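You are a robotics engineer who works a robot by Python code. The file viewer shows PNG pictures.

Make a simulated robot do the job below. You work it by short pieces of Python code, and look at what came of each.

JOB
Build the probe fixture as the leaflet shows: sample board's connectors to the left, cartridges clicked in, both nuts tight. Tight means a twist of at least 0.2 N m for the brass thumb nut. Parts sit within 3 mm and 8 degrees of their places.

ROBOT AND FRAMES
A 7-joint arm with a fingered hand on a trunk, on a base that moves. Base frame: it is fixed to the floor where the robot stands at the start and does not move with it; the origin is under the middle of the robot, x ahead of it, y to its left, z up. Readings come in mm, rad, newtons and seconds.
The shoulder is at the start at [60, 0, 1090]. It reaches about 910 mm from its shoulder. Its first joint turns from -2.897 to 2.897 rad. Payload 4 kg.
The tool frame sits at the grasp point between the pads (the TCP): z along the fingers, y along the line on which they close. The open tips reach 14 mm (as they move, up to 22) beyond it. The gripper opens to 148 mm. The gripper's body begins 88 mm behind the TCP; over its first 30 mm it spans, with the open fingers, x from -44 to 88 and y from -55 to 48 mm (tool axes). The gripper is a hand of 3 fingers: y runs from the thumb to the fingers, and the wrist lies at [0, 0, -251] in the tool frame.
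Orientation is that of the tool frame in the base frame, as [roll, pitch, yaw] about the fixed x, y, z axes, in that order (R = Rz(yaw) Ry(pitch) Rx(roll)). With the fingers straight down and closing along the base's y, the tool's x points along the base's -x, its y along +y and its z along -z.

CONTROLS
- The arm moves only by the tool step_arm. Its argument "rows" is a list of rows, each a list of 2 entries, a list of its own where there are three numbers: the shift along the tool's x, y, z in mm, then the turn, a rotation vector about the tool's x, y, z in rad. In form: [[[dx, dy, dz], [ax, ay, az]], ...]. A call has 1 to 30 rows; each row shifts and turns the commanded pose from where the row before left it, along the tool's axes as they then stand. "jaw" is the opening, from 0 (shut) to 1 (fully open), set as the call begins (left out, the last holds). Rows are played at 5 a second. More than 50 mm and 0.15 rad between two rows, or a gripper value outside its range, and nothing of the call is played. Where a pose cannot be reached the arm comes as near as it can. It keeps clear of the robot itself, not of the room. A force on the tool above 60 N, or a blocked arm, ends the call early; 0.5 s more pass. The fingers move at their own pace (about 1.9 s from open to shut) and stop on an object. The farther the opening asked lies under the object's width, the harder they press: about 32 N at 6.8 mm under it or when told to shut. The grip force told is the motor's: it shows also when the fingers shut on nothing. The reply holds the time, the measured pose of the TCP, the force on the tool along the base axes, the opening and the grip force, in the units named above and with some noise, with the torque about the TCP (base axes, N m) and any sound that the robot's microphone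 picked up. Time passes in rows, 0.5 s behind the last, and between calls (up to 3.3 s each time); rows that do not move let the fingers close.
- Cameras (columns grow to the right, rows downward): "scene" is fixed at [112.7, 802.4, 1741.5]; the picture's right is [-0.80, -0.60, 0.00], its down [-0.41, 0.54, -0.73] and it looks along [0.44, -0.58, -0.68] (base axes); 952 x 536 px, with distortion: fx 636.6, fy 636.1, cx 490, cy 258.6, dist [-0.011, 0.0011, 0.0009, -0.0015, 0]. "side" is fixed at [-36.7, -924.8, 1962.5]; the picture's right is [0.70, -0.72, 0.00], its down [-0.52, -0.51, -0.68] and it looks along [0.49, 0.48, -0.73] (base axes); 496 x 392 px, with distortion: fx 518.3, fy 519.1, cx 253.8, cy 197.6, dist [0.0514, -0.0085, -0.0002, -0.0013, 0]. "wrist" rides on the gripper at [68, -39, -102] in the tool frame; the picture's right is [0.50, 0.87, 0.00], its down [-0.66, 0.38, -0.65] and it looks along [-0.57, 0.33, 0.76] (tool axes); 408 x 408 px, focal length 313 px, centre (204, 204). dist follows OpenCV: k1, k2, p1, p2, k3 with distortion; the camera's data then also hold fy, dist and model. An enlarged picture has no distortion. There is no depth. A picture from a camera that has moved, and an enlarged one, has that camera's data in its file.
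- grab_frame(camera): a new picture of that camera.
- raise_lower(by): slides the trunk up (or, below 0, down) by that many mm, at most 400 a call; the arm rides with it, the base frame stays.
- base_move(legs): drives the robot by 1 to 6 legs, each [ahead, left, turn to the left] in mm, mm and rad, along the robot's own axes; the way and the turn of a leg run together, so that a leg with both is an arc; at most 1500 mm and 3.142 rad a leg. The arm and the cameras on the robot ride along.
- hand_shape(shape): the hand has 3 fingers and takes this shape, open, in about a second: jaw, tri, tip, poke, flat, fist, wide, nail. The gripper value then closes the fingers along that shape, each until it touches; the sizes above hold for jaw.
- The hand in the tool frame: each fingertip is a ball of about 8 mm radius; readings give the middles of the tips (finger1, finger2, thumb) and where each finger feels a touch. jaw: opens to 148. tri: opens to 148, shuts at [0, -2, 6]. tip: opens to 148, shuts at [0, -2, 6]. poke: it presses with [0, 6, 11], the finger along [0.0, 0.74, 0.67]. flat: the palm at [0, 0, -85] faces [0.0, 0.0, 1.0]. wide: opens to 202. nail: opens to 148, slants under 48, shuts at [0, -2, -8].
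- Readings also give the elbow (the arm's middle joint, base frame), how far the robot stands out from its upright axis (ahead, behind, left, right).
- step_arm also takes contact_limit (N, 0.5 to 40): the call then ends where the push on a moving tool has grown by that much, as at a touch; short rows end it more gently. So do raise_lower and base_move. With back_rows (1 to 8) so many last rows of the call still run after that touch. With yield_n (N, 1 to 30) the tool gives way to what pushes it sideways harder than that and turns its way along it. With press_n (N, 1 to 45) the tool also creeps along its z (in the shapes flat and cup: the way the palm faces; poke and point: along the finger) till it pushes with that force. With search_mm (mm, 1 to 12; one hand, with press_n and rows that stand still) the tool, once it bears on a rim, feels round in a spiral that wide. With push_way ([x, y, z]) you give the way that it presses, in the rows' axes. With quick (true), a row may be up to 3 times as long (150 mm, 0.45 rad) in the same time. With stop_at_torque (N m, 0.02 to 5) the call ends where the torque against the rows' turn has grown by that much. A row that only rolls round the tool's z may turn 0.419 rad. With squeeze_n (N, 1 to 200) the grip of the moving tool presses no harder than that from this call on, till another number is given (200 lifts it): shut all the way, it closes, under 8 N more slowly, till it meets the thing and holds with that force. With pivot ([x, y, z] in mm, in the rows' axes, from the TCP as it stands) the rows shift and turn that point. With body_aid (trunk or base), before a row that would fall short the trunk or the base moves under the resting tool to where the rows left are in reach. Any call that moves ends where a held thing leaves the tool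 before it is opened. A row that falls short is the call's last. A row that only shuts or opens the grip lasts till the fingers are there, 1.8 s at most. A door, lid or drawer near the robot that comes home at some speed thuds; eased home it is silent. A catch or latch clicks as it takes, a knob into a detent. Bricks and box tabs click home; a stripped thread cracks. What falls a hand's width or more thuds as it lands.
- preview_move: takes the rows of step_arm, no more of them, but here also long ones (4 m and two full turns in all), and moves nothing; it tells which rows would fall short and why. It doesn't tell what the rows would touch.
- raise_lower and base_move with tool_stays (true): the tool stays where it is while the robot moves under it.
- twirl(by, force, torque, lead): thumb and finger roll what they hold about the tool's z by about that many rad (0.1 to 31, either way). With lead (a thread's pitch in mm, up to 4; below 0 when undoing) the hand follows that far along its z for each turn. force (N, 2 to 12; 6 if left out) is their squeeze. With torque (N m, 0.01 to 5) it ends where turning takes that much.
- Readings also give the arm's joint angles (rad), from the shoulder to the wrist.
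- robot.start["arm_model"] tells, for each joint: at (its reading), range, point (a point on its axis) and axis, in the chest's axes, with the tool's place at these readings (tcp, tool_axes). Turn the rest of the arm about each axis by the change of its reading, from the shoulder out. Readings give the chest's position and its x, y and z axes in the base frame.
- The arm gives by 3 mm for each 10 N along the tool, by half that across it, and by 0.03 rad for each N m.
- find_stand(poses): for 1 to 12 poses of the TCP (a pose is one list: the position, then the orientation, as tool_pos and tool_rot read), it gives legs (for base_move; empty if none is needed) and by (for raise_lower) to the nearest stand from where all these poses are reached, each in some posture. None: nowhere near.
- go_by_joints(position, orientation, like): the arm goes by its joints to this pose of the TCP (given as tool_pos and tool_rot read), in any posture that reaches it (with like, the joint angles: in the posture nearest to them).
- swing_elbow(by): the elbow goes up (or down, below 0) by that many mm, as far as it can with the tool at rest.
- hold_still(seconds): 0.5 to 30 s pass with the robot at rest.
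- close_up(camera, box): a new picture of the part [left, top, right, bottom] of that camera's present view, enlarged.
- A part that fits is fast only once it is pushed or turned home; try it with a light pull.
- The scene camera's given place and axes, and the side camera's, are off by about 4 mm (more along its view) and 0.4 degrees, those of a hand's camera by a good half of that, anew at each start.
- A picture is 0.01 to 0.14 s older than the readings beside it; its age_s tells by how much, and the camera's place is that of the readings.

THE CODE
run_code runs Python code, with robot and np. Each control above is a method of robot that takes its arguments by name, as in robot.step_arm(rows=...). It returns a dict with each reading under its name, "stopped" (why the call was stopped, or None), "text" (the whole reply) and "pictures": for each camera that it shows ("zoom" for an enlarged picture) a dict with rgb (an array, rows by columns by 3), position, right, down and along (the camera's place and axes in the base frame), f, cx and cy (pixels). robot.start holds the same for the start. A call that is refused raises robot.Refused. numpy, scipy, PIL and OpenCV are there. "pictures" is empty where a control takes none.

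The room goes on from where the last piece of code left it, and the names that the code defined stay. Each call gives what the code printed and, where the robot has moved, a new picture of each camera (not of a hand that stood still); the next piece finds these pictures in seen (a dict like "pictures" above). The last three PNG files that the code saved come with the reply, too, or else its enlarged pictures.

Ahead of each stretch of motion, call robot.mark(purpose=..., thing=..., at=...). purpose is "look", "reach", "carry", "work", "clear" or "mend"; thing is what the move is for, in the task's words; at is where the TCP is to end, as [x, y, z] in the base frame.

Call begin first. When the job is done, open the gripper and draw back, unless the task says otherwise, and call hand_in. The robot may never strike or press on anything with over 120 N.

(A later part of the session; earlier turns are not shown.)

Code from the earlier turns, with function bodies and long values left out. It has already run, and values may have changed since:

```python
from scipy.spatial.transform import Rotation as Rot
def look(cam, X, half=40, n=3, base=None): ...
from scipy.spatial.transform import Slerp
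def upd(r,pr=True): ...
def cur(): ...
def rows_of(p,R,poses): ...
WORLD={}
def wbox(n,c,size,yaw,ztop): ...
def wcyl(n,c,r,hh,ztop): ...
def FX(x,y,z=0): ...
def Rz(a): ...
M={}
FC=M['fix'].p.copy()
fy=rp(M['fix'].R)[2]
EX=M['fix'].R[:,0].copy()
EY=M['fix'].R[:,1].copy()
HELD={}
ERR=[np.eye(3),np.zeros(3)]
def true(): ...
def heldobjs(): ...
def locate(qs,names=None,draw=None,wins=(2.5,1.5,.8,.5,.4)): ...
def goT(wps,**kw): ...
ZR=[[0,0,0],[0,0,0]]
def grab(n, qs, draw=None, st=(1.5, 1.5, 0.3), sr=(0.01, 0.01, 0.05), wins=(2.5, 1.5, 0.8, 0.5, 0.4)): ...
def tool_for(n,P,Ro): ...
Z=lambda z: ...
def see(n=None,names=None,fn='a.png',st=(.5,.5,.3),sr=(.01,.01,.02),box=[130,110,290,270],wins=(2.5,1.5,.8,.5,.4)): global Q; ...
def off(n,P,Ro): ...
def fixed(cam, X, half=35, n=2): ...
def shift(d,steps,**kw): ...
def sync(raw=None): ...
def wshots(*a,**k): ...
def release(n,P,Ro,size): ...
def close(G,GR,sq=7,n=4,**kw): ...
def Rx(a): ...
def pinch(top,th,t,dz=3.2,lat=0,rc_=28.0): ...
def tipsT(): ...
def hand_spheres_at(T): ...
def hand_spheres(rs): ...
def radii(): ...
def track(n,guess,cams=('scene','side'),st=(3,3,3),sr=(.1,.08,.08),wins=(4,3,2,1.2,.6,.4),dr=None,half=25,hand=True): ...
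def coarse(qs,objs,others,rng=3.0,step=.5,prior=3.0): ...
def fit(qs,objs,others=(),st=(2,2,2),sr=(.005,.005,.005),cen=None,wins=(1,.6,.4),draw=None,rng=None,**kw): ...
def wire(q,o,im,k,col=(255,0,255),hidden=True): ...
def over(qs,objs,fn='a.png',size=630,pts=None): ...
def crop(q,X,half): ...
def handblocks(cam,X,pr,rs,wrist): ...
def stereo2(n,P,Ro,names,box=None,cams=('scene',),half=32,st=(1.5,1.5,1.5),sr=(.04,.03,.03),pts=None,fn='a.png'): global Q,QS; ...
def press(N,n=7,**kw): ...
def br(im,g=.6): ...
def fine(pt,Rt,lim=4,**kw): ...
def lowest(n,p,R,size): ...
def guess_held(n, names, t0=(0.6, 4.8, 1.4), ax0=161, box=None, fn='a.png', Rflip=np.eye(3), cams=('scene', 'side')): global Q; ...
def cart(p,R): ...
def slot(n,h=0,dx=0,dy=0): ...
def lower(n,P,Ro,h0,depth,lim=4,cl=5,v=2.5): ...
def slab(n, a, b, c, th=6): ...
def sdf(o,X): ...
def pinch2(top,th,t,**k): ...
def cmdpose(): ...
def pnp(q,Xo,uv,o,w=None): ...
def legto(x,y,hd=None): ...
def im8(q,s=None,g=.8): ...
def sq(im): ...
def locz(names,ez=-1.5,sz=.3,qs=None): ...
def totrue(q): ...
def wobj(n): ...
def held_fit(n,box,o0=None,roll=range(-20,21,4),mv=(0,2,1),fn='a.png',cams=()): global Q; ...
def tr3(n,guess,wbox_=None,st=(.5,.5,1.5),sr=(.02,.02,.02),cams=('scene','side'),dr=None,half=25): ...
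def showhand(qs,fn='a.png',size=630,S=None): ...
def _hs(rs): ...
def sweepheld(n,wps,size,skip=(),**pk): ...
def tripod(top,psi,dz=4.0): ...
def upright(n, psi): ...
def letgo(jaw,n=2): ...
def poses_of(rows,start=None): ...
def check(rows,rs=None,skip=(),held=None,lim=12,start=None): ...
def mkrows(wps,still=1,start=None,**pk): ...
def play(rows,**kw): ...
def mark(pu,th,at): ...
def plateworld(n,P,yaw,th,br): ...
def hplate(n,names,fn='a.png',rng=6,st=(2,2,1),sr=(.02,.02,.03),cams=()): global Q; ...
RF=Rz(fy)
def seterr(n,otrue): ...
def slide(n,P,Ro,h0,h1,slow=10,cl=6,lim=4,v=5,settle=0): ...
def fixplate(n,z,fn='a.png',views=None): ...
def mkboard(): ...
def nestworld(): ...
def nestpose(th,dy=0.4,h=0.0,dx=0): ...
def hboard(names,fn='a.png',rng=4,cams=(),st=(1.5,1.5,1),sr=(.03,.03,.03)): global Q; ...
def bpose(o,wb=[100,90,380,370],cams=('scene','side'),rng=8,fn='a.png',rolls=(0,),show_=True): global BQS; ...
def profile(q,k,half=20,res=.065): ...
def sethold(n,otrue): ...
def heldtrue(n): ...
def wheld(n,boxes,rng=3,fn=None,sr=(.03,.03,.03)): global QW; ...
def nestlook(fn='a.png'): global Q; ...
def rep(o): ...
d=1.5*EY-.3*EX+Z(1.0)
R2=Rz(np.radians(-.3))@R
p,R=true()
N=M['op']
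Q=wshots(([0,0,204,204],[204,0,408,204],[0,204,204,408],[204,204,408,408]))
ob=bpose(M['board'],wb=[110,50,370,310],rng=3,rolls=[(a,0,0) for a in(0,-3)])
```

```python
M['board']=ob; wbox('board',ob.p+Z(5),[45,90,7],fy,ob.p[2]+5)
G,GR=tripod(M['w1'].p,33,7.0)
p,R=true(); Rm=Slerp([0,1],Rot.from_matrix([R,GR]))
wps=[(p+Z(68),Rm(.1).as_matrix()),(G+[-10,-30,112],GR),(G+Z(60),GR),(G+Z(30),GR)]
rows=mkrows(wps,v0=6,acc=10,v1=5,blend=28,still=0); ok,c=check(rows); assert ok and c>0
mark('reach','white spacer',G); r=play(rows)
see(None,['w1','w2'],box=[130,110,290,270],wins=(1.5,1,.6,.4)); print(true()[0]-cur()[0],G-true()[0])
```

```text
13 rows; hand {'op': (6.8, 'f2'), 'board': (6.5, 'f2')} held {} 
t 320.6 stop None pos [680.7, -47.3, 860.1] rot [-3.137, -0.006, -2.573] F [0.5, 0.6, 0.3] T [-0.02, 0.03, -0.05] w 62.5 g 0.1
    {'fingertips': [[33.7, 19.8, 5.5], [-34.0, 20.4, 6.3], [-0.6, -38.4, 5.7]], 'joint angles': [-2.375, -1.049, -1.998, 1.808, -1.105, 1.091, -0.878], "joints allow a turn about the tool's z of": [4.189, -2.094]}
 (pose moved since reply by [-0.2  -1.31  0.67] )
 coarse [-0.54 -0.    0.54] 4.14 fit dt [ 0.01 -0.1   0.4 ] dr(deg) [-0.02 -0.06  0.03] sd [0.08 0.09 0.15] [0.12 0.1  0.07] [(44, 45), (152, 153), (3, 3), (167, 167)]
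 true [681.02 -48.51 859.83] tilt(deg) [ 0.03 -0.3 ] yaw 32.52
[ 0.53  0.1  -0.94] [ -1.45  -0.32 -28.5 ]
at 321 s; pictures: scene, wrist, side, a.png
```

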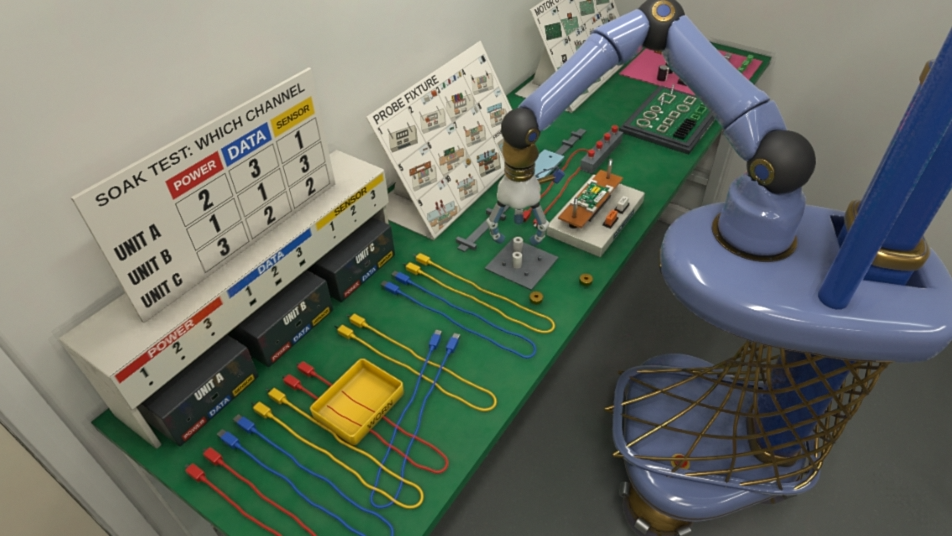

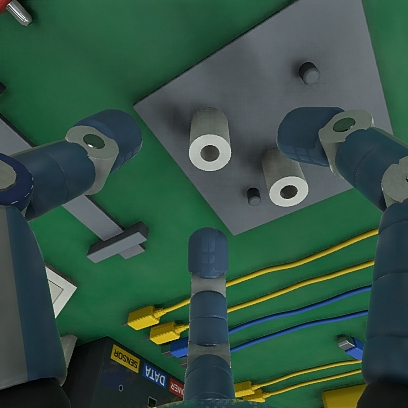

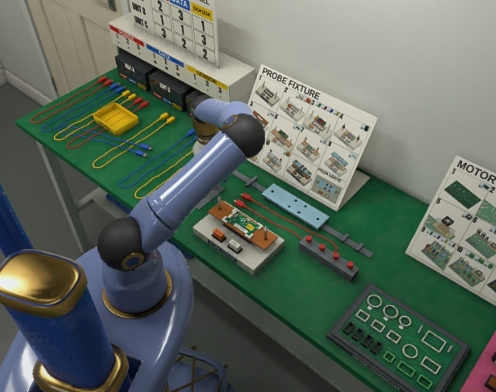

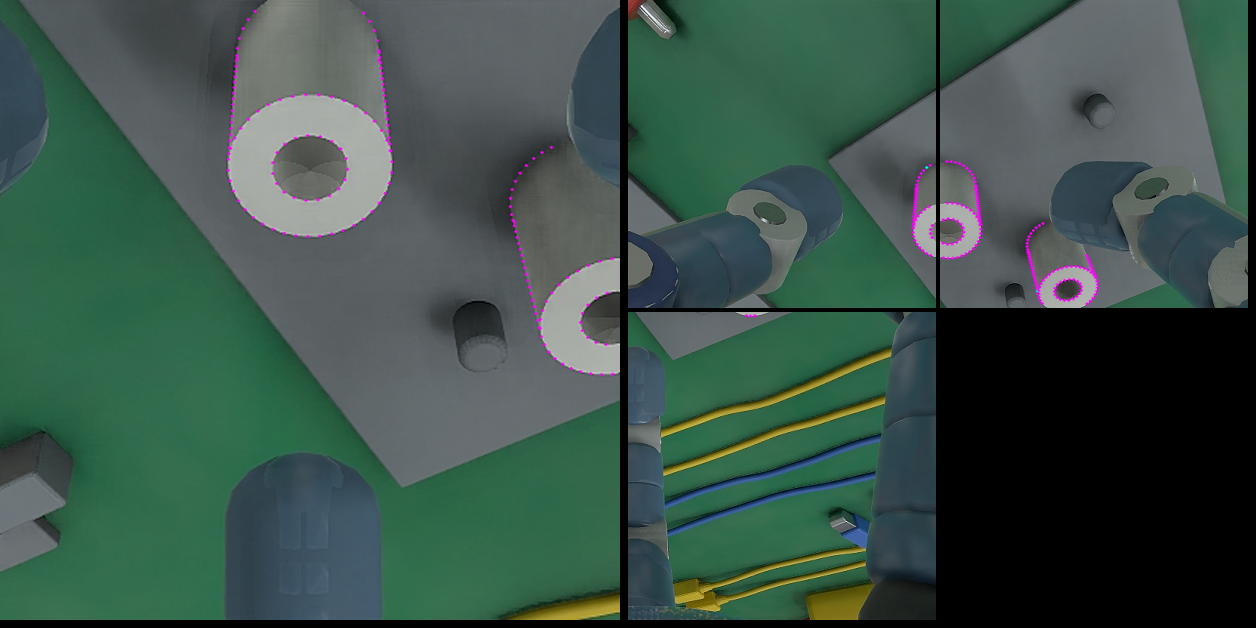

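```python
r=goT([(G+Z(15),GR),(G,GR)],jaw=0.2,vmax=9,v0=5,v1=3,acc=3,blend=5,still=0)
see(None,['w1','w2'],box=[130,110,290,270],wins=(1,.6,.4)); print(G-true()[0]); assert np.linalg.norm(G-true()[0])<3
r=close(G,GR,sq=7,n=4); assert not r['stopped'] and all(t is not None for t in r['touch'])
see('w1',['w2'],box=[140,120,280,260],st=(.8,.8,.5),sr=(.03,.03,.001),wins=(1,.6,.4),fn='b.png')
del WORLD['w1']; ZN=M['op'].p[2]-FC[2]; print(ZN)
p,R=true(); Ro=upright('w1',33); pt,Rt=tool_for('w1',FX(0,-85,78+4+30),Ro)
wps=[(p+Z(25),R),(p+[-4,-22,100],R),(pt+[12,55,20],Rt),(pt+Z(14),Rt),(pt,Rt)]
rows=mkrows(wps,v0=6,acc=8,v1=3,blend=30); ok,c=check(rows,held=('w1',[20,20,30])); assert ok and c>3
mark('carry','white spacer',tool_for('w1',FX(0,-85,ZN+30),Ro)[0]); r=play(rows)
FIXN=['fix','op','board','prog','cal']
stereo2('w1',FX(0,-85,ZN+30),Ro,FIXN,box=[135,80,285,230],sr=(.02,.02,.001),cams=('scene',),half=36)
```

```text
t 322.0 stop None pos [677.9, -49.8, 832.5] rot [3.137, -0.003, -2.566] F [-0.2, -0.6, 0.5] T [-0.01, 0.01, -0.01] w 32.4 g 2.1
    {'fingertips': [[20.7, 11.0, 5.3], [-20.1, 11.2, 4.7], [0.2, -22.8, 4.4]], 'joint angles': [-2.389, -1.096, -2.04, 1.819, -1.155, 1.045, -0.864], "joints allow a turn about the tool's z of": [4.189, -2.094]}
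 (pose moved since reply by [-0.2   0.38  0.5 ] )
 coarse [-1.07 -0.    1.61] 3.87 fit dt [-0.19 -0.19  0.12] dr(deg) [ 0.05 -0.06  0.  ] sd [0.05 0.08 0.11] [0.1  0.09 0.07] [(47, 47), (62, 62), (4, 4), (88, 88), (164, 164)]
 true [678.96 -49.23 831.28] tilt(deg) [-0.25  0.13] yaw 33.03
[0.62 0.4  0.06]
t 323.2 stop None pos [678.3, -48.2, 832.4] rot [-3.139, 0.006, -2.565] F [-0.9, -0.8, -0.2] T [0.01, 0.05, 0.02] w 15.7 g 6.3
    {'mean force': [-0.09, -0.18, 0.18], 'fingertips': [[12.4, 7.4, 5.5], [-13.0, 8.4, 5.8], [0.1, -16.0, 6.3]], 'touch': [[8.2, 4.2, 5.8], [-8.5, 4.1, 5.5], [-1.4, -9.4, 6.0]], 'joint angles': [-2.391, -1.091, -2.042, 1.822, -1.162, 1.04, -0.855], "joints allow a turn about the tool's z of": [4.189, -2.094]}
 (pose moved since reply by [ 1.37 -1.66 -0.33] )
 coarse [-0.   -0.   -1.07] 3.73 fit dt [-0.23 -0.49  0.6 ] dr(deg) [ 0.04 -0.14  0.01] sd [0.19 0.57 0.55] [0.21 0.14 0.23] [(6, 6), (63, 63), (28, 28)]
 true [679.89 -49.37 832.53] tilt(deg) [0.17 0.02] yaw 33.14
 coarse [ 1.43 -0.29  0.57] 4.04 fit dt [-0.07 -0.46  0.54] dr(deg) [0.03 1.9  0.  ] sd [0.08 0.14 0.2 ] [0.19 0.21 0.06] [(75, 75)]
 held w1 [-0.76 -0.75 -1.1 ] [-179.98   -2.07 -146.86] world [680.94 -49.58 833.64] [ 0.03  1.9  -0.  ]
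25.20861636628399
16 rows; hand {} held {'table': 9.0, 'tray': 6.7, 'postR': 4.2} 
t 326.5 stop None pos [618.4, -332.5, 940.6] rot [-3.124, 0.028, -2.563] F [-0.3, -0.3, 0.8] T [0.02, -0.04, 0.02] w 16.2 g 5.4
    {'fingertips': [[12.3, 7.0, 5.6], [-12.7, 6.5, 4.6], [0.1, -16.0, 6.3]], 'touch': [[7.7, 2.4, 6.2], [-8.5, 4.3, 4.9], [-1.4, -11.3, 6.3]], 'joint angles': [-1.344, -0.885, -1.635, 2.189, -1.03, 1.124, -1.445], "joints allow a turn about the tool's z of": [5.061, -1.745]}
 (pose moved since reply by [ 0.76  1.27 -0.44] )
 coarse [-0.    1.07 -0.54] 3.54 fit dt [ 0.34 -0.04  0.03] dr(deg) [-0.05  0.16  0.07] sd [0.11 0.07 0.17] [0.06 0.06 0.02] [(88, 88), (266, 277), (260, 265), (124, 126)]
 true [ 618.81 -332.27  940.66] tilt(deg) [2.33 0.15] yaw 32.97
 coarse [ 1.07 -0.   -0.  ] 3.61 fit dt [-0.54 -0.13  0.15] dr(deg) [ 1.58 -1.07 -0.  ] sd [0.05 0.05 0.07] [0.21 0.27 0.06] [(73, 73), (76, 83)]
 held w1 [-1.15 -1.15 -1.24] [-178.41   -1.   -146.84] world [ 620.35 -332.61  941.96] [ 1.75 -1.33 -0.17]
 part minus target (fixture axes) [-1.78  0.42 57.57] rot [ 1.66 -1.44 -0.  ]
at 327 s; pictures: scene, wrist, side, b.png, a.png
```

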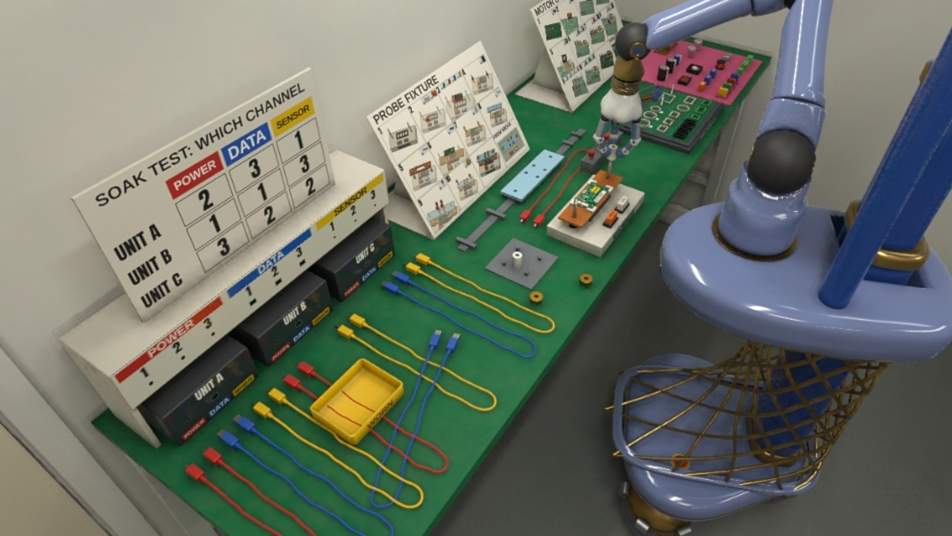

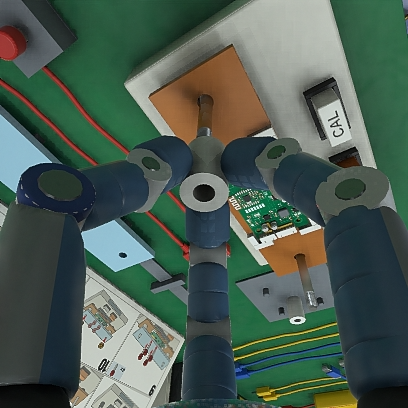

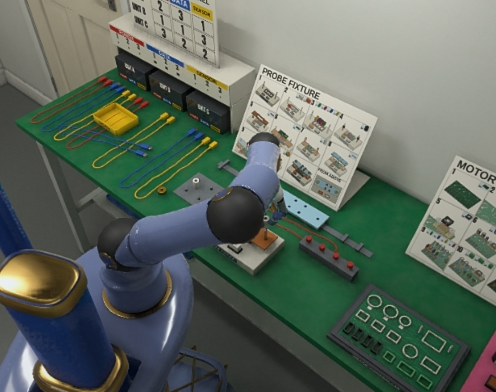

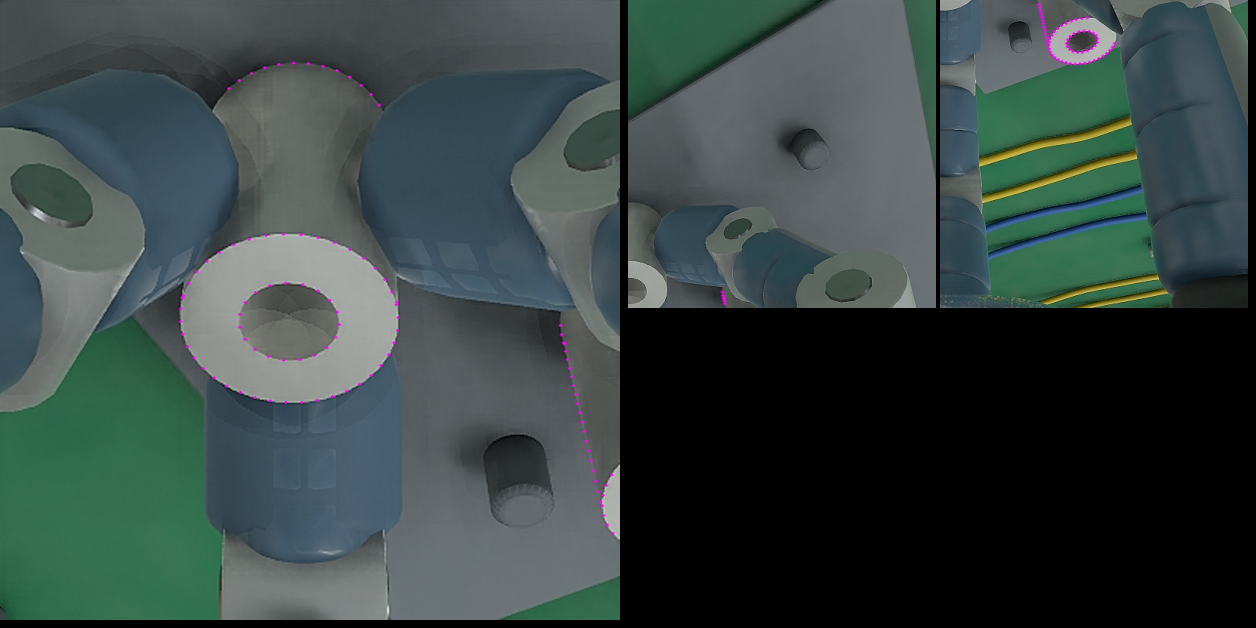

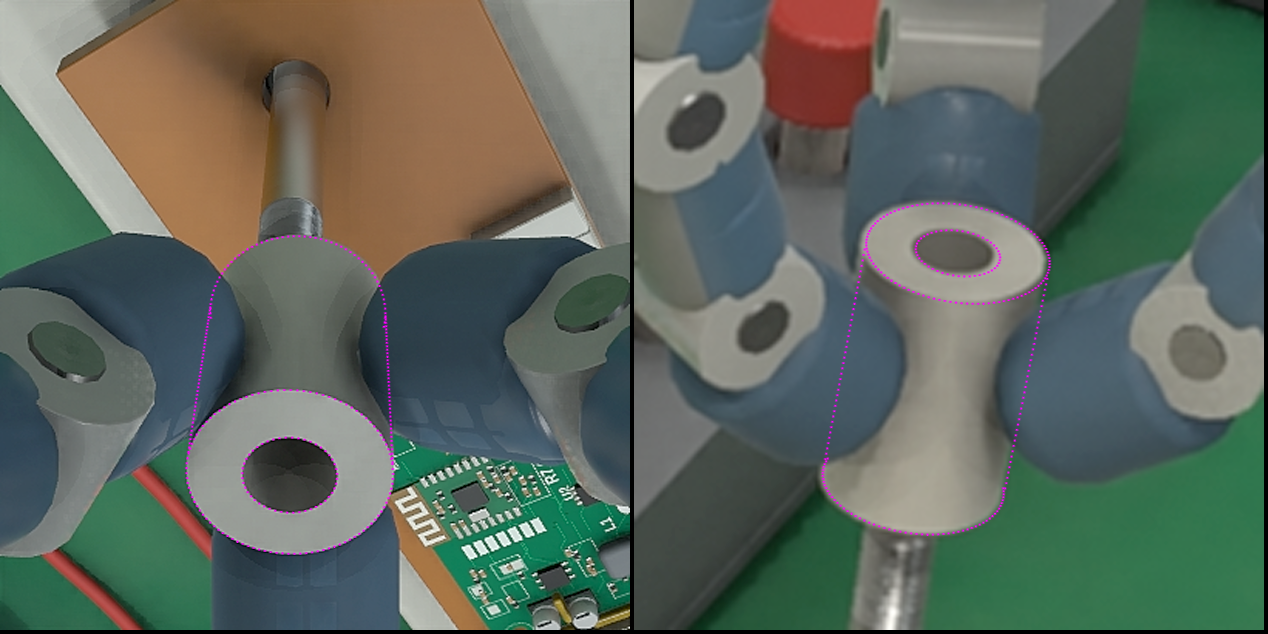

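```python
import inspect
print(off('w1',FX(0,-85,ZN+30),Ro))
r=slide('w1',FX(0,-85,ZN+30),Ro,56,0.6,slow=7.5,cl=8,settle=1)
print(off('w1',FX(0,-85,ZN+30),Ro))
```

```text
 part minus target (fixture axes) [-1.78  0.42 57.57] rot [ 1.66 -1.44 -0.  ]
None
t 330.0 stop None pos [622.3, -332.8, 883.5] rot [-3.107, -0.001, -2.565] F [-1.2, -0.1, -0.4] T [0.0, -0.02, 0.0] w 15.0 g 5.0
    {'fingertips': [[12.6, 6.6, 5.7], [-12.6, 7.1, 6.1], [0.1, -16.0, 6.3]], 'touch': [[7.2, 3.3, 5.9], [-9.0, 3.7, 6.1], [0.5, -8.5, 6.2]], 'joint angles': [-1.464, -0.934, -1.817, 2.21, -1.176, 1.044, -1.347], "joints allow a turn about the tool's z of": [4.887, -1.745]}
 part minus target (fixture axes) [ 1.44 -1.27  0.9 ] rot [-0.06 -0.19 -0.06]
None
at 330 s; pictures: scene, wrist, side
```

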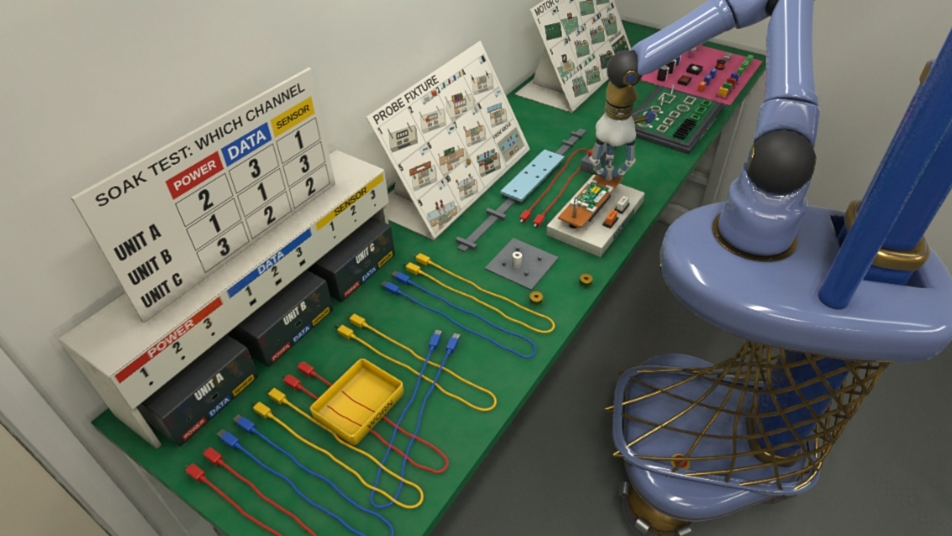

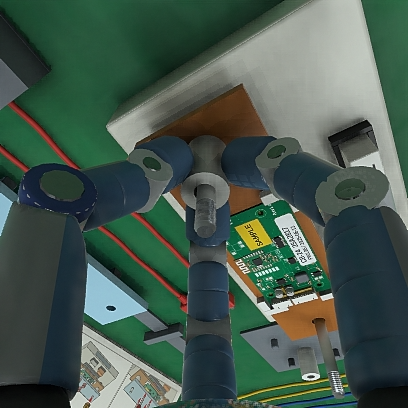

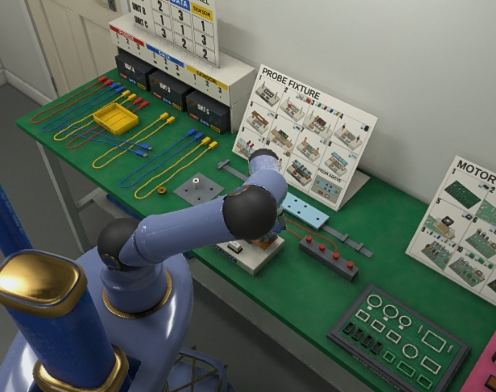

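```python
stereo2('w1',FX(0,-85,ZN+30),Ro,FIXN,box=[135,110,285,260],sr=(.02,.02,.001),cams=('scene',),half=36)
print(M['w2'].p, M['w1'].p)
```

```text
(pose moved since reply by [-0.23 -0.21 -0.96] )
 coarse [-0.   -0.   -0.54] 3.36 fit dt [ 0.4   0.22 -0.55] dr(deg) [0.03 0.27 0.01] sd [0.04 0.04 0.08] [0.03 0.05 0.02] [(40, 40), (102, 103), (5, 6), (419, 420), (156, 157)]
 true [ 621.67 -333.22  883.63] tilt(deg) [ 1.31 -1.64] yaw 33.05
 coarse [-0.54 -0.   -0.  ] 3.97 fit dt [ 0.13  0.13 -0.27] dr(deg) [-0.24  0.33 -0.  ] sd [0.05 0.07 0.09] [0.5  0.43 0.06] [(45, 45), (41, 41)]
 held w1 [-0.88 -0.81 -0.98] [-178.65   -1.33 -146.85] world [ 622.82 -333.39  884.64] [-0.29  0.02 -0.12]
 part minus target (fixture axes) [ 0.64 -0.51  0.25] rot [-0.29  0.04  0.03]
[653.74  -9.19 832.49] [679.58 -48.83 832.54]
at 330 s; pictures: a.png
```

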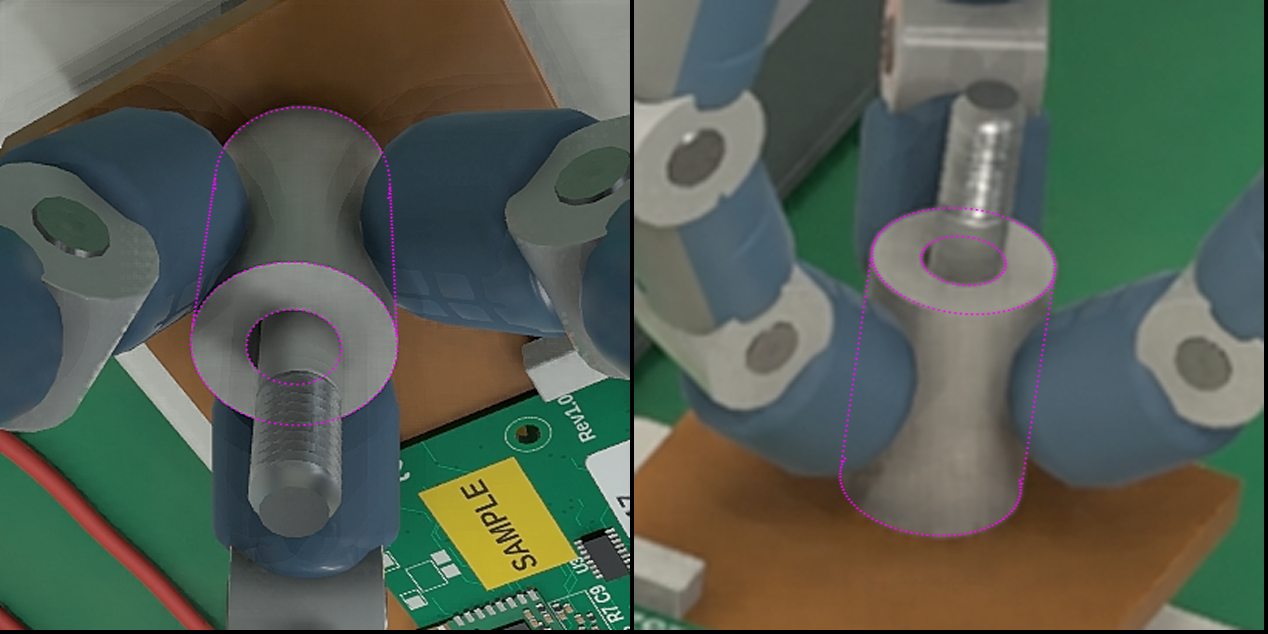

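```python
o=heldtrue('w1') if False else None
mark('clear','white spacer',true()[0]+Z(55))
letgo(0.2,1)
release('w1',FX(0.6,-85.5,ZN+30),Ro,None); wcyl('w1',FX(0.6,-85.5,ZN+30),10,15,FX(0,0,ZN+30)[2])
G,GR=tripod(M['w2'].p,33,7.0)
p,R=true()
wps=[(np.array([p[0],p[1],942.]),R),(np.array([G[0]-10,G[1]-110,945.]),GR),(G+Z(50),GR),(G+Z(14),GR)]
rows=mkrows(wps,still=1)
print(check(rows,skip=('w1',)))
print(WORLD['w2'])
```

```text
t 331.2 stop None pos [622.7, -333.0, 883.5] rot [-3.107, -0.001, -2.565] F [-0.9, 0.1, -0.2] T [0.01, 0.01, 0.0] w 28.3 g 0.1
    {'mean force': [-0.46, 0.55, 0.08], 'fingertips': [[20.3, 11.8, 6.0], [-20.3, 10.8, 6.2], [-0.2, -23.4, 6.4]], 'joint angles': [-1.466, -0.934, -1.817, 2.21, -1.176, 1.044, -1.347], "joints allow a turn about the tool's z of": [4.887, -1.745]}
15 rows; hand {'postR': (11.1, 'f2'), 'w2': (7.0, 'f2')} held {} 
(True, 7.0)
('c', array([653.74,  -9.19, 817.49]), array([10., 15.]), 0)
at 331 s; pictures: scene, wrist, side
```

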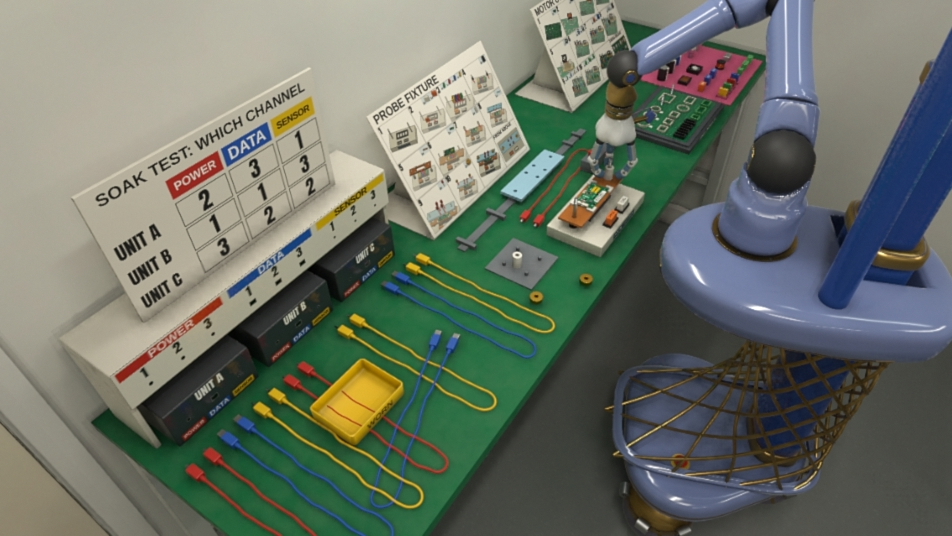

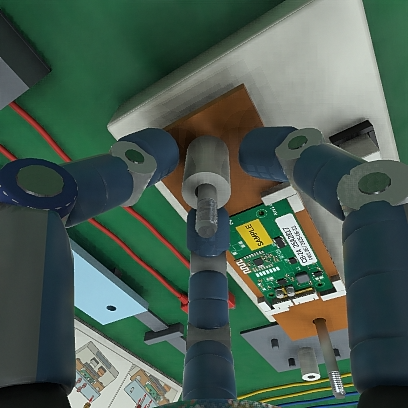

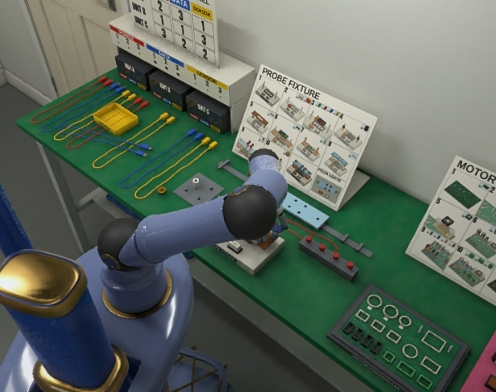

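```python
wcyl('w1',FX(0.6,-85.5,ZN+30),10,30,FX(0,0,ZN+30)[2])
mark('reach','white spacer',G)
r=play(rows)
Q=wshots(([0,0,204,204],[204,0,408,204],[0,204,204,408],[204,204,408,408],[130,80,280,230]))
dr={}
locate(Q,['w2'],draw=dr) if False else None
over([Q[-1]],[M['w2'].moved(ERR[0].T@(M['w2'].p-ERR[1]),ERR[0].T@M['w2'].R)],'a.png')
```

```text
t 334.4 stop None pos [652.8, -7.5, 841.8] rot [3.14, -0.013, -2.565] F [0.1, 0.7, 0.8] T [-0.03, -0.03, 0.03] w 28.7 g 0.1
    {'fingertips': [[20.3, 11.8, 6.0], [-20.3, 10.8, 6.2], [-0.2, -23.4, 6.4]], 'joint angles': [-2.492, -1.07, -2.035, 1.817, -1.119, 1.054, -0.775], "joints allow a turn about the tool's z of": [4.014, -2.269]}
 (pose moved since reply by [1.86 0.36 0.42] )
at 334 s; pictures: scene, wrist, side, a.png
```

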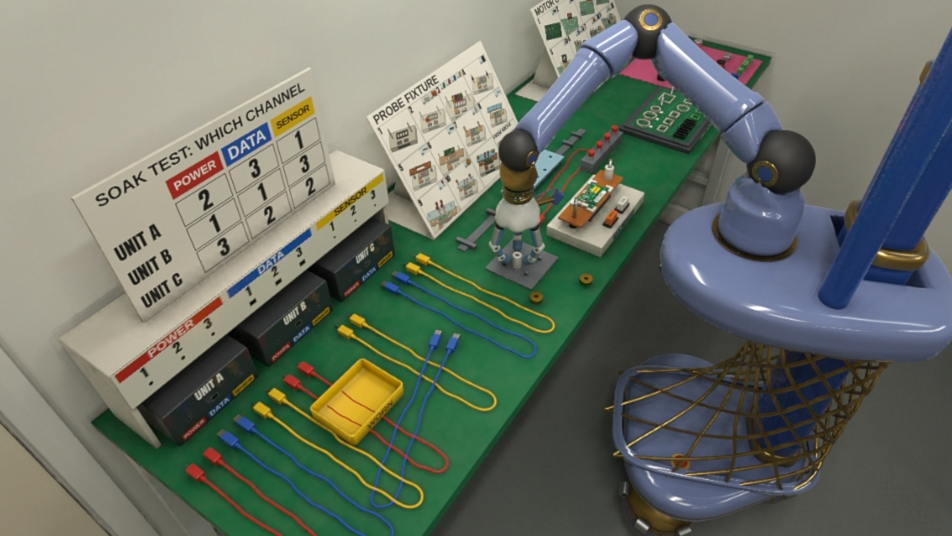

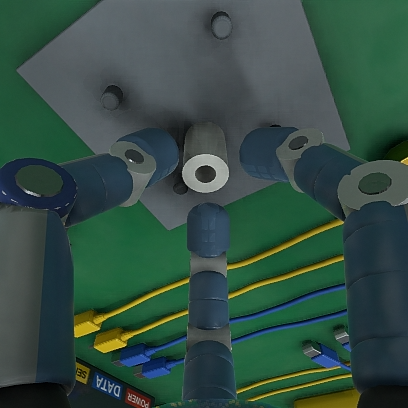

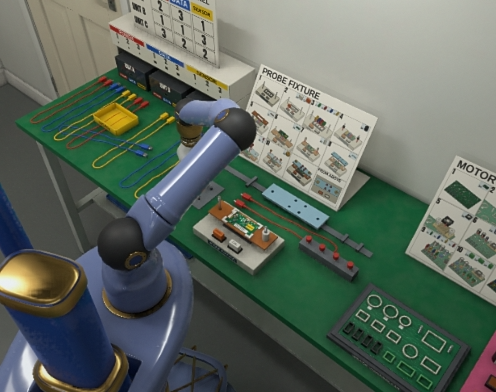

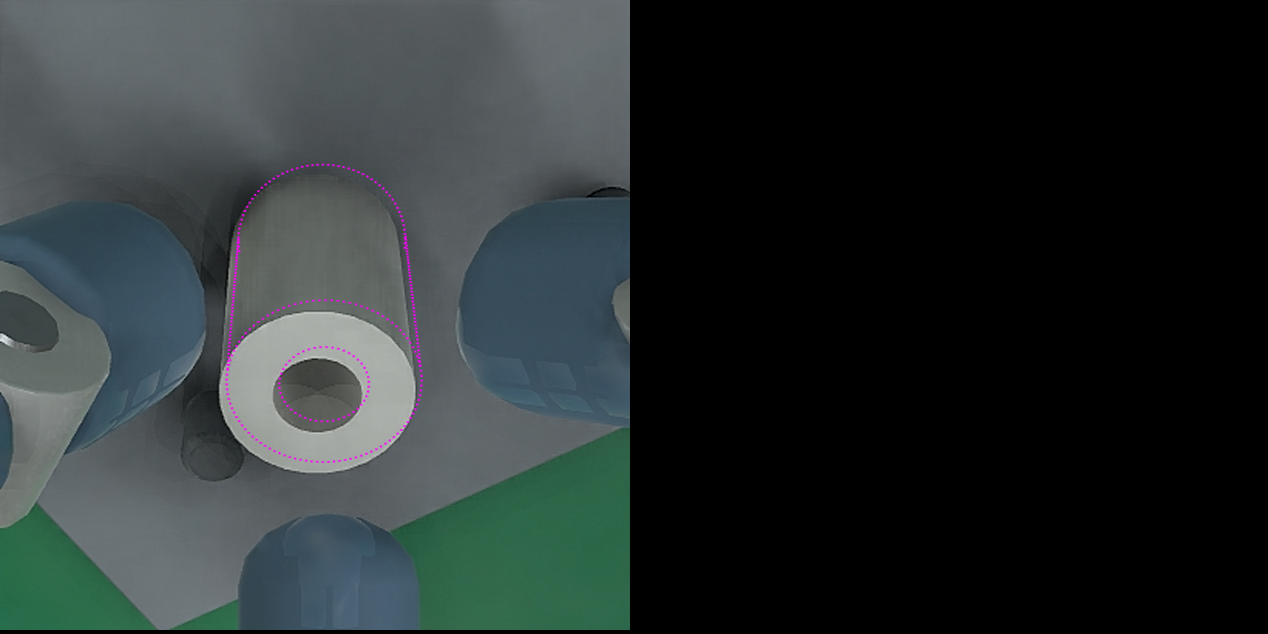

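```python
# hand pose from the spacer seen in wrist cam, height prior from before
Rd,t=fit([Q[-1]],[M['w2'].moved(ERR[0].T@(M['w2'].p-ERR[1]),ERR[0].T@M['w2'].R)],[],st=(2,2,.7),sr=(.001,.001,.001),wins=(2.5,1.5,.8,.5,.4))
o=M['w2'].moved(ERR[0].T@(M['w2'].p-ERR[1]),ERR[0].T@M['w2'].R); o2=o.moved(Rd@o.p+t,Rd@o.R)
print('shift',o2.p-o.p)
qs=look('scene',M['w2'].p,40,3)
print(true()[0],G)
over([Q[-1]],[o2],'a.png'); over([qs],[M['w2']],'b.png')
```

```text
 coarse [1.14 0.57 0.57] 4.09 fit dt [-0.26 -0.47  0.71] dr(deg) [-0.01 -0.03  0.  ] sd [0.07 0.14 0.23] [0.05 0.05 0.06] [(117, 118)]
shift [0.89 0.1  1.29]
[654.49  -7.38 843.29] [653.74  -9.19 831.29]
at 334 s; pictures: a.png, b.png
```

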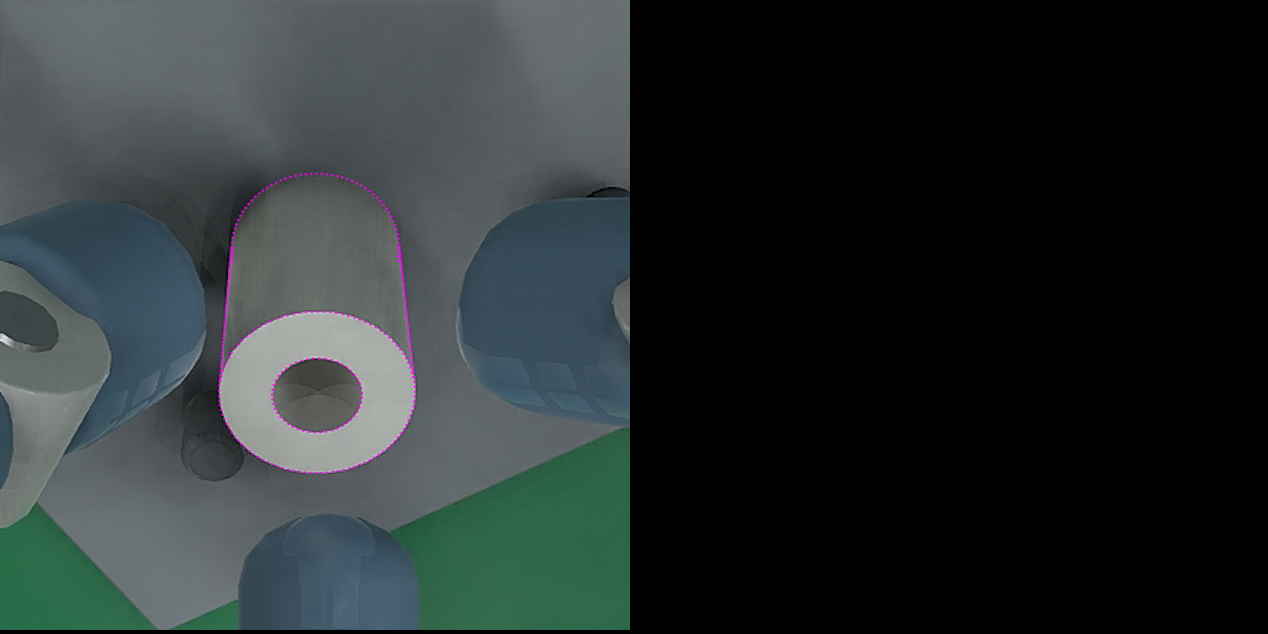

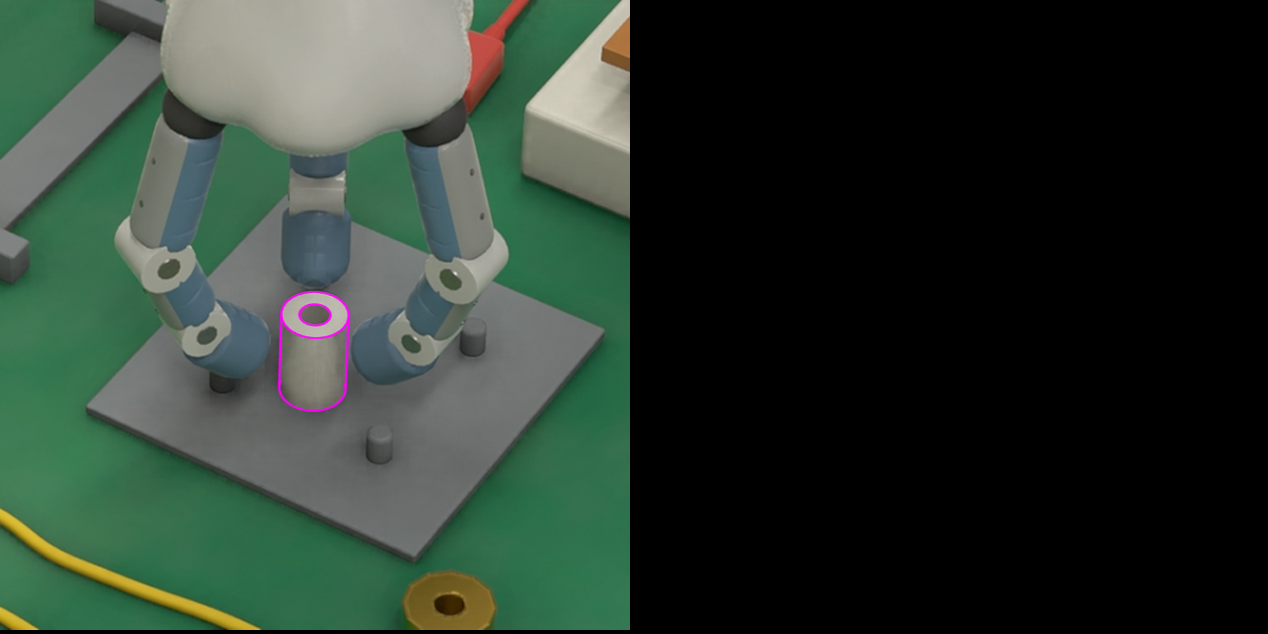

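```python
ERR[1]=M['w2'].p-ERR[0]@o2.p
print(true()[0], {k:WORLD[k] for k in ('peg','tray')})
p,R=true()
rows=rows_of(p,R,[((p+G)/2*[1,1,0]*0+np.array([G[0],G[1],G[2]+4]),GR),(G+Z(.3),GR)])
upd(robot.step_arm(rows=rows,contact_limit=6))
r=close(G+Z(.3),GR,sq=7)
del WORLD['w2']
```

```text
[653.61  -7.48 842.  ] {'peg': ('c', array([676.2,   6.1, 807.5]), array([4. , 5.5]), 0), 'tray': ('b', array([650.36, -23.05, 800.8 ]), array([57. , 57. ,  1.5]), np.float64(0.06255662614996216))}
t 335.3 stop None pos [652.4, -10.0, 830.4] rot [3.139, -0.003, -2.566] F [0.5, 0.6, 0.6] T [-0.02, -0.01, 0.0] w 28.7 g 0.1
    {'fingertips': [[20.3, 11.8, 6.0], [-20.3, 10.8, 6.2], [-0.2, -23.4, 6.4]], 'joint angles': [-2.491, -1.082, -2.053, 1.829, -1.145, 1.028, -0.763], "joints allow a turn about the tool's z of": [4.014, -2.269]}
t 336.5 stop None pos [655.8, -9.9, 832.1] rot [3.139, -0.003, -2.566] F [1.2, 0.5, 0.1] T [-0.02, -0.01, 0.01] w 13.0 g 7.1
    {'mean force': [0.08, -0.21, 0.38], 'fingertips': [[12.7, 7.3, 6.3], [-13.8, 7.8, 6.2], [0.0, -15.0, 5.3]], 'touch': [[9.6, 4.1, 5.4], [-7.7, 5.6, 5.9], [1.2, -9.5, 6.3]], 'joint angles': [-2.492, -1.082, -2.051, 1.82, -1.141, 1.033, -0.766], "joints allow a turn about the tool's z of": [4.014, -2.269]}
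at 336 s; pictures: scene, wrist, side
```

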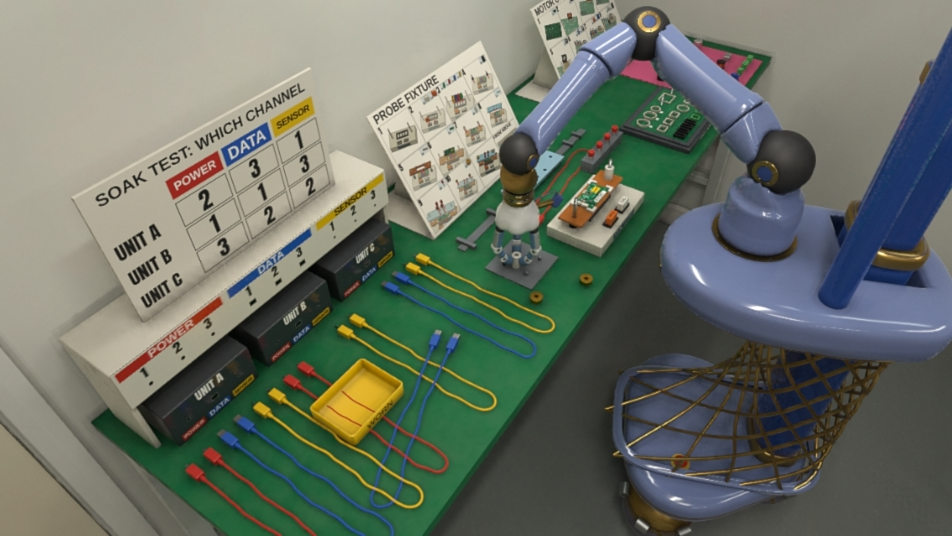

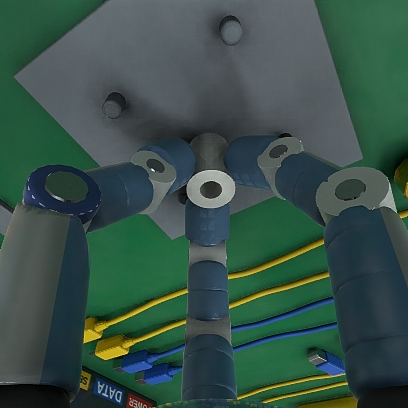

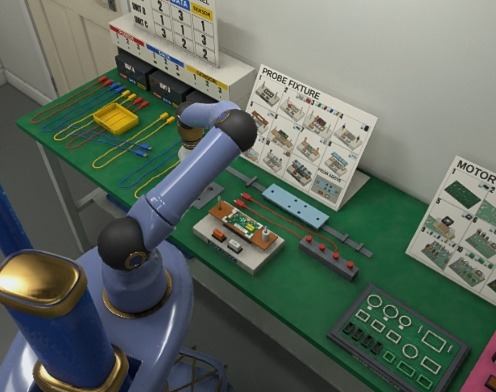

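```python
sync(); 
stereo2('w2',M['w2'].p,M['w2'].R,[],box=[135,100,285,250],sr=(.02,.02,.001)) if False else None
Q=wshots(([135,100,285,250],))
sethold('w2',M['w2'])
qs=[Q[-1],fixed('scene',M['w2'].p-Z(8),30,3)]
grab('w2',qs,None,st=(1.5,1.5,1),sr=(.02,.02,.001),wins=(1.5,1,.6,.4,.3)); over(qs,[heldobjs()['w2']],'a.png')
PW=FX(0,85,ZN+30); Ro=upright('w2',33)
pt,Rt=tool_for('w2',PW+Z(58),Ro); p,R=true()
wps=[(p+Z(30),R),(np.array([p[0]-8,p[1]-30,pt[2]+12]),Rt),(pt+Z(14),Rt),(pt,Rt)]
rows=mkrows(wps,still=1); print(check(rows,held=('w2',(20,20,30)),skip=('tray',)))
```

```text
(pose moved since reply by [-0.68  0.25  2.08] )
 coarse [-0.54 -0.    0.54] 2.85 fit dt [-0.14  0.02  0.23] dr(deg) [-0.59 -1.05 -0.  ] sd [0.05 0.08 0.11] [0.18 0.22 0.06] [(73, 73), (38, 82)]
 held w2 [0.43 1.26 0.73] [ 179.2     0.97 -147.07] world [653.06  -9.17 833.25] [-0.59 -1.05  0.  ]
11 rows; hand {'peg': (10.3, 'f2')} held {'table': 7.7, 'peg': 9.8, 'postL': 5.4} 
(True, 10.3)
at 336 s; pictures: scene, wrist, side, a.png
```

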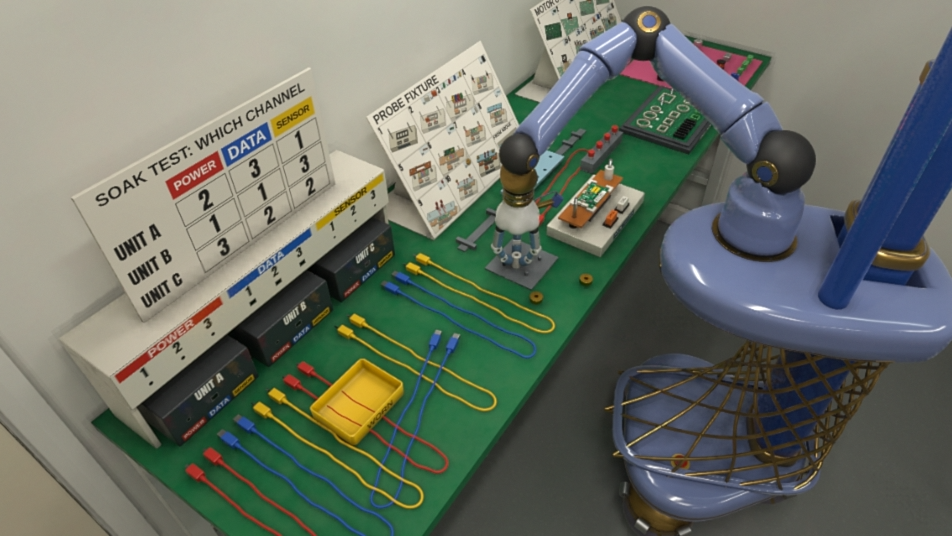

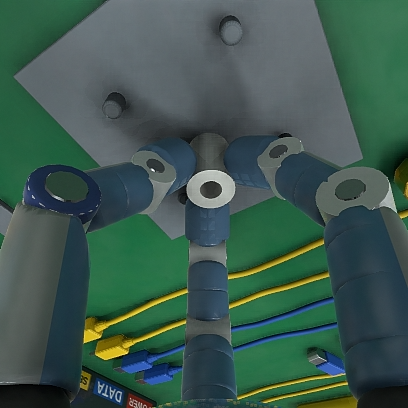

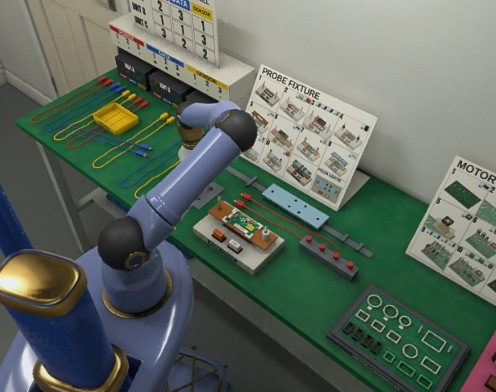

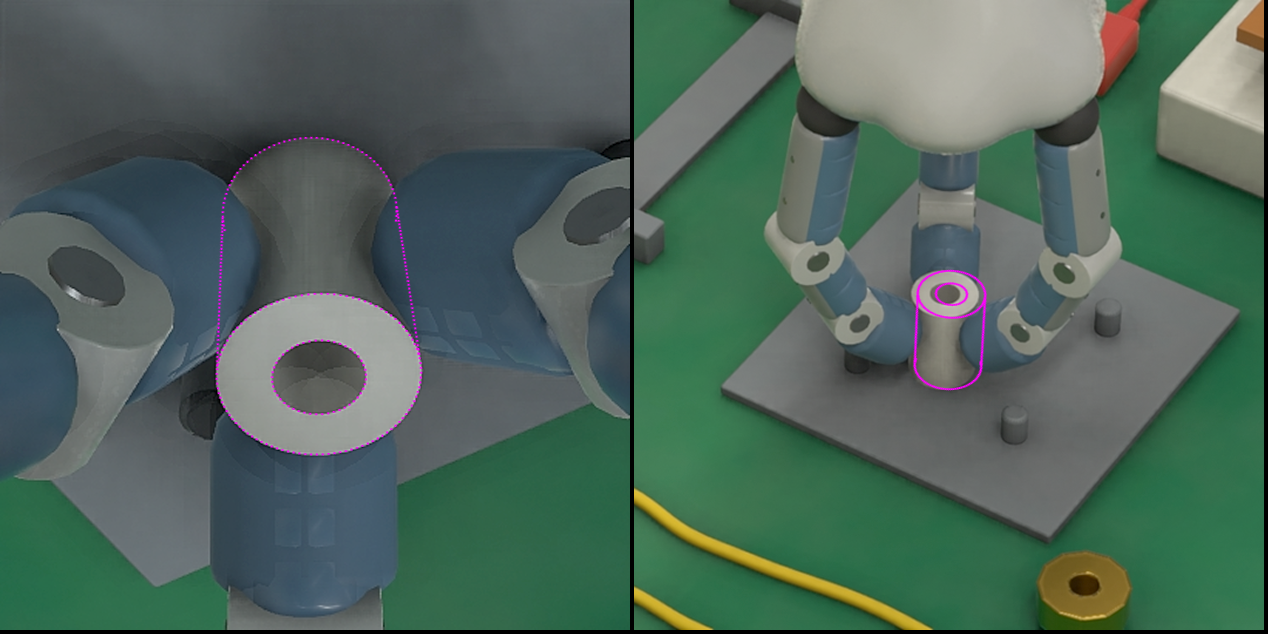

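```python
mark('carry','white spacer',tool_for('w2',PW,Ro)[0])
r=play(rows)
stereo2('w2',PW,Ro,FIXN,box=[135,80,285,230],sr=(.02,.02,.001),cams=('scene',),half=36)
```

```text
t 338.9 stop None pos [614.7, -164.0, 943.6] rot [3.119, -0.011, -2.565] F [0.4, -0.4, 0.3] T [0.0, 0.03, 0.03] w 13.3 g 7.5
    {'fingertips': [[14.2, 7.7, 6.6], [-13.8, 7.8, 6.2], [0.2, -14.6, 5.7]], 'touch': [[8.8, 5.8, 5.7], [-6.8, 5.4, 5.9], [0.3, -9.3, 5.9]], 'joint angles': [-1.841, -0.841, -1.681, 2.14, -0.934, 1.129, -1.052], "joints allow a turn about the tool's z of": [4.712, -2.094]}
 (pose moved since reply by [ 0.35  1.03 -0.18] )
 coarse [-1.07 -0.54 -0.  ] 3.46 fit dt [ 0.75  0.06 -0.69] dr(deg) [0.17 0.37 0.04] sd [0.18 0.22 0.17] [0.16 0.13 0.07] [(151, 151), (90, 93), (94, 94)]
 true [ 615.37 -162.5   944.12] tilt(deg) [-0.94  0.57] yaw 32.89
 coarse [-0.54 -0.54  1.07] 3.98 fit dt [-0.04 -0.21 -0.15] dr(deg) [ 0.91 -0.65  0.  ] sd [0.04 0.05 0.06] [0.16 0.18 0.06] [(76, 76), (89, 89)]
 held w2 [ 1.33  0.97 -0.19] [-179.89    1.62 -147.08] world [ 613.73 -162.41  944.33] [ 0.68 -0.68 -0.04]
 part minus target (fixture axes) [ 2.25  0.7  59.94] rot [ 0.64 -0.72 -0.1 ]
at 339 s; pictures: scene, wrist, side, a.png
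```

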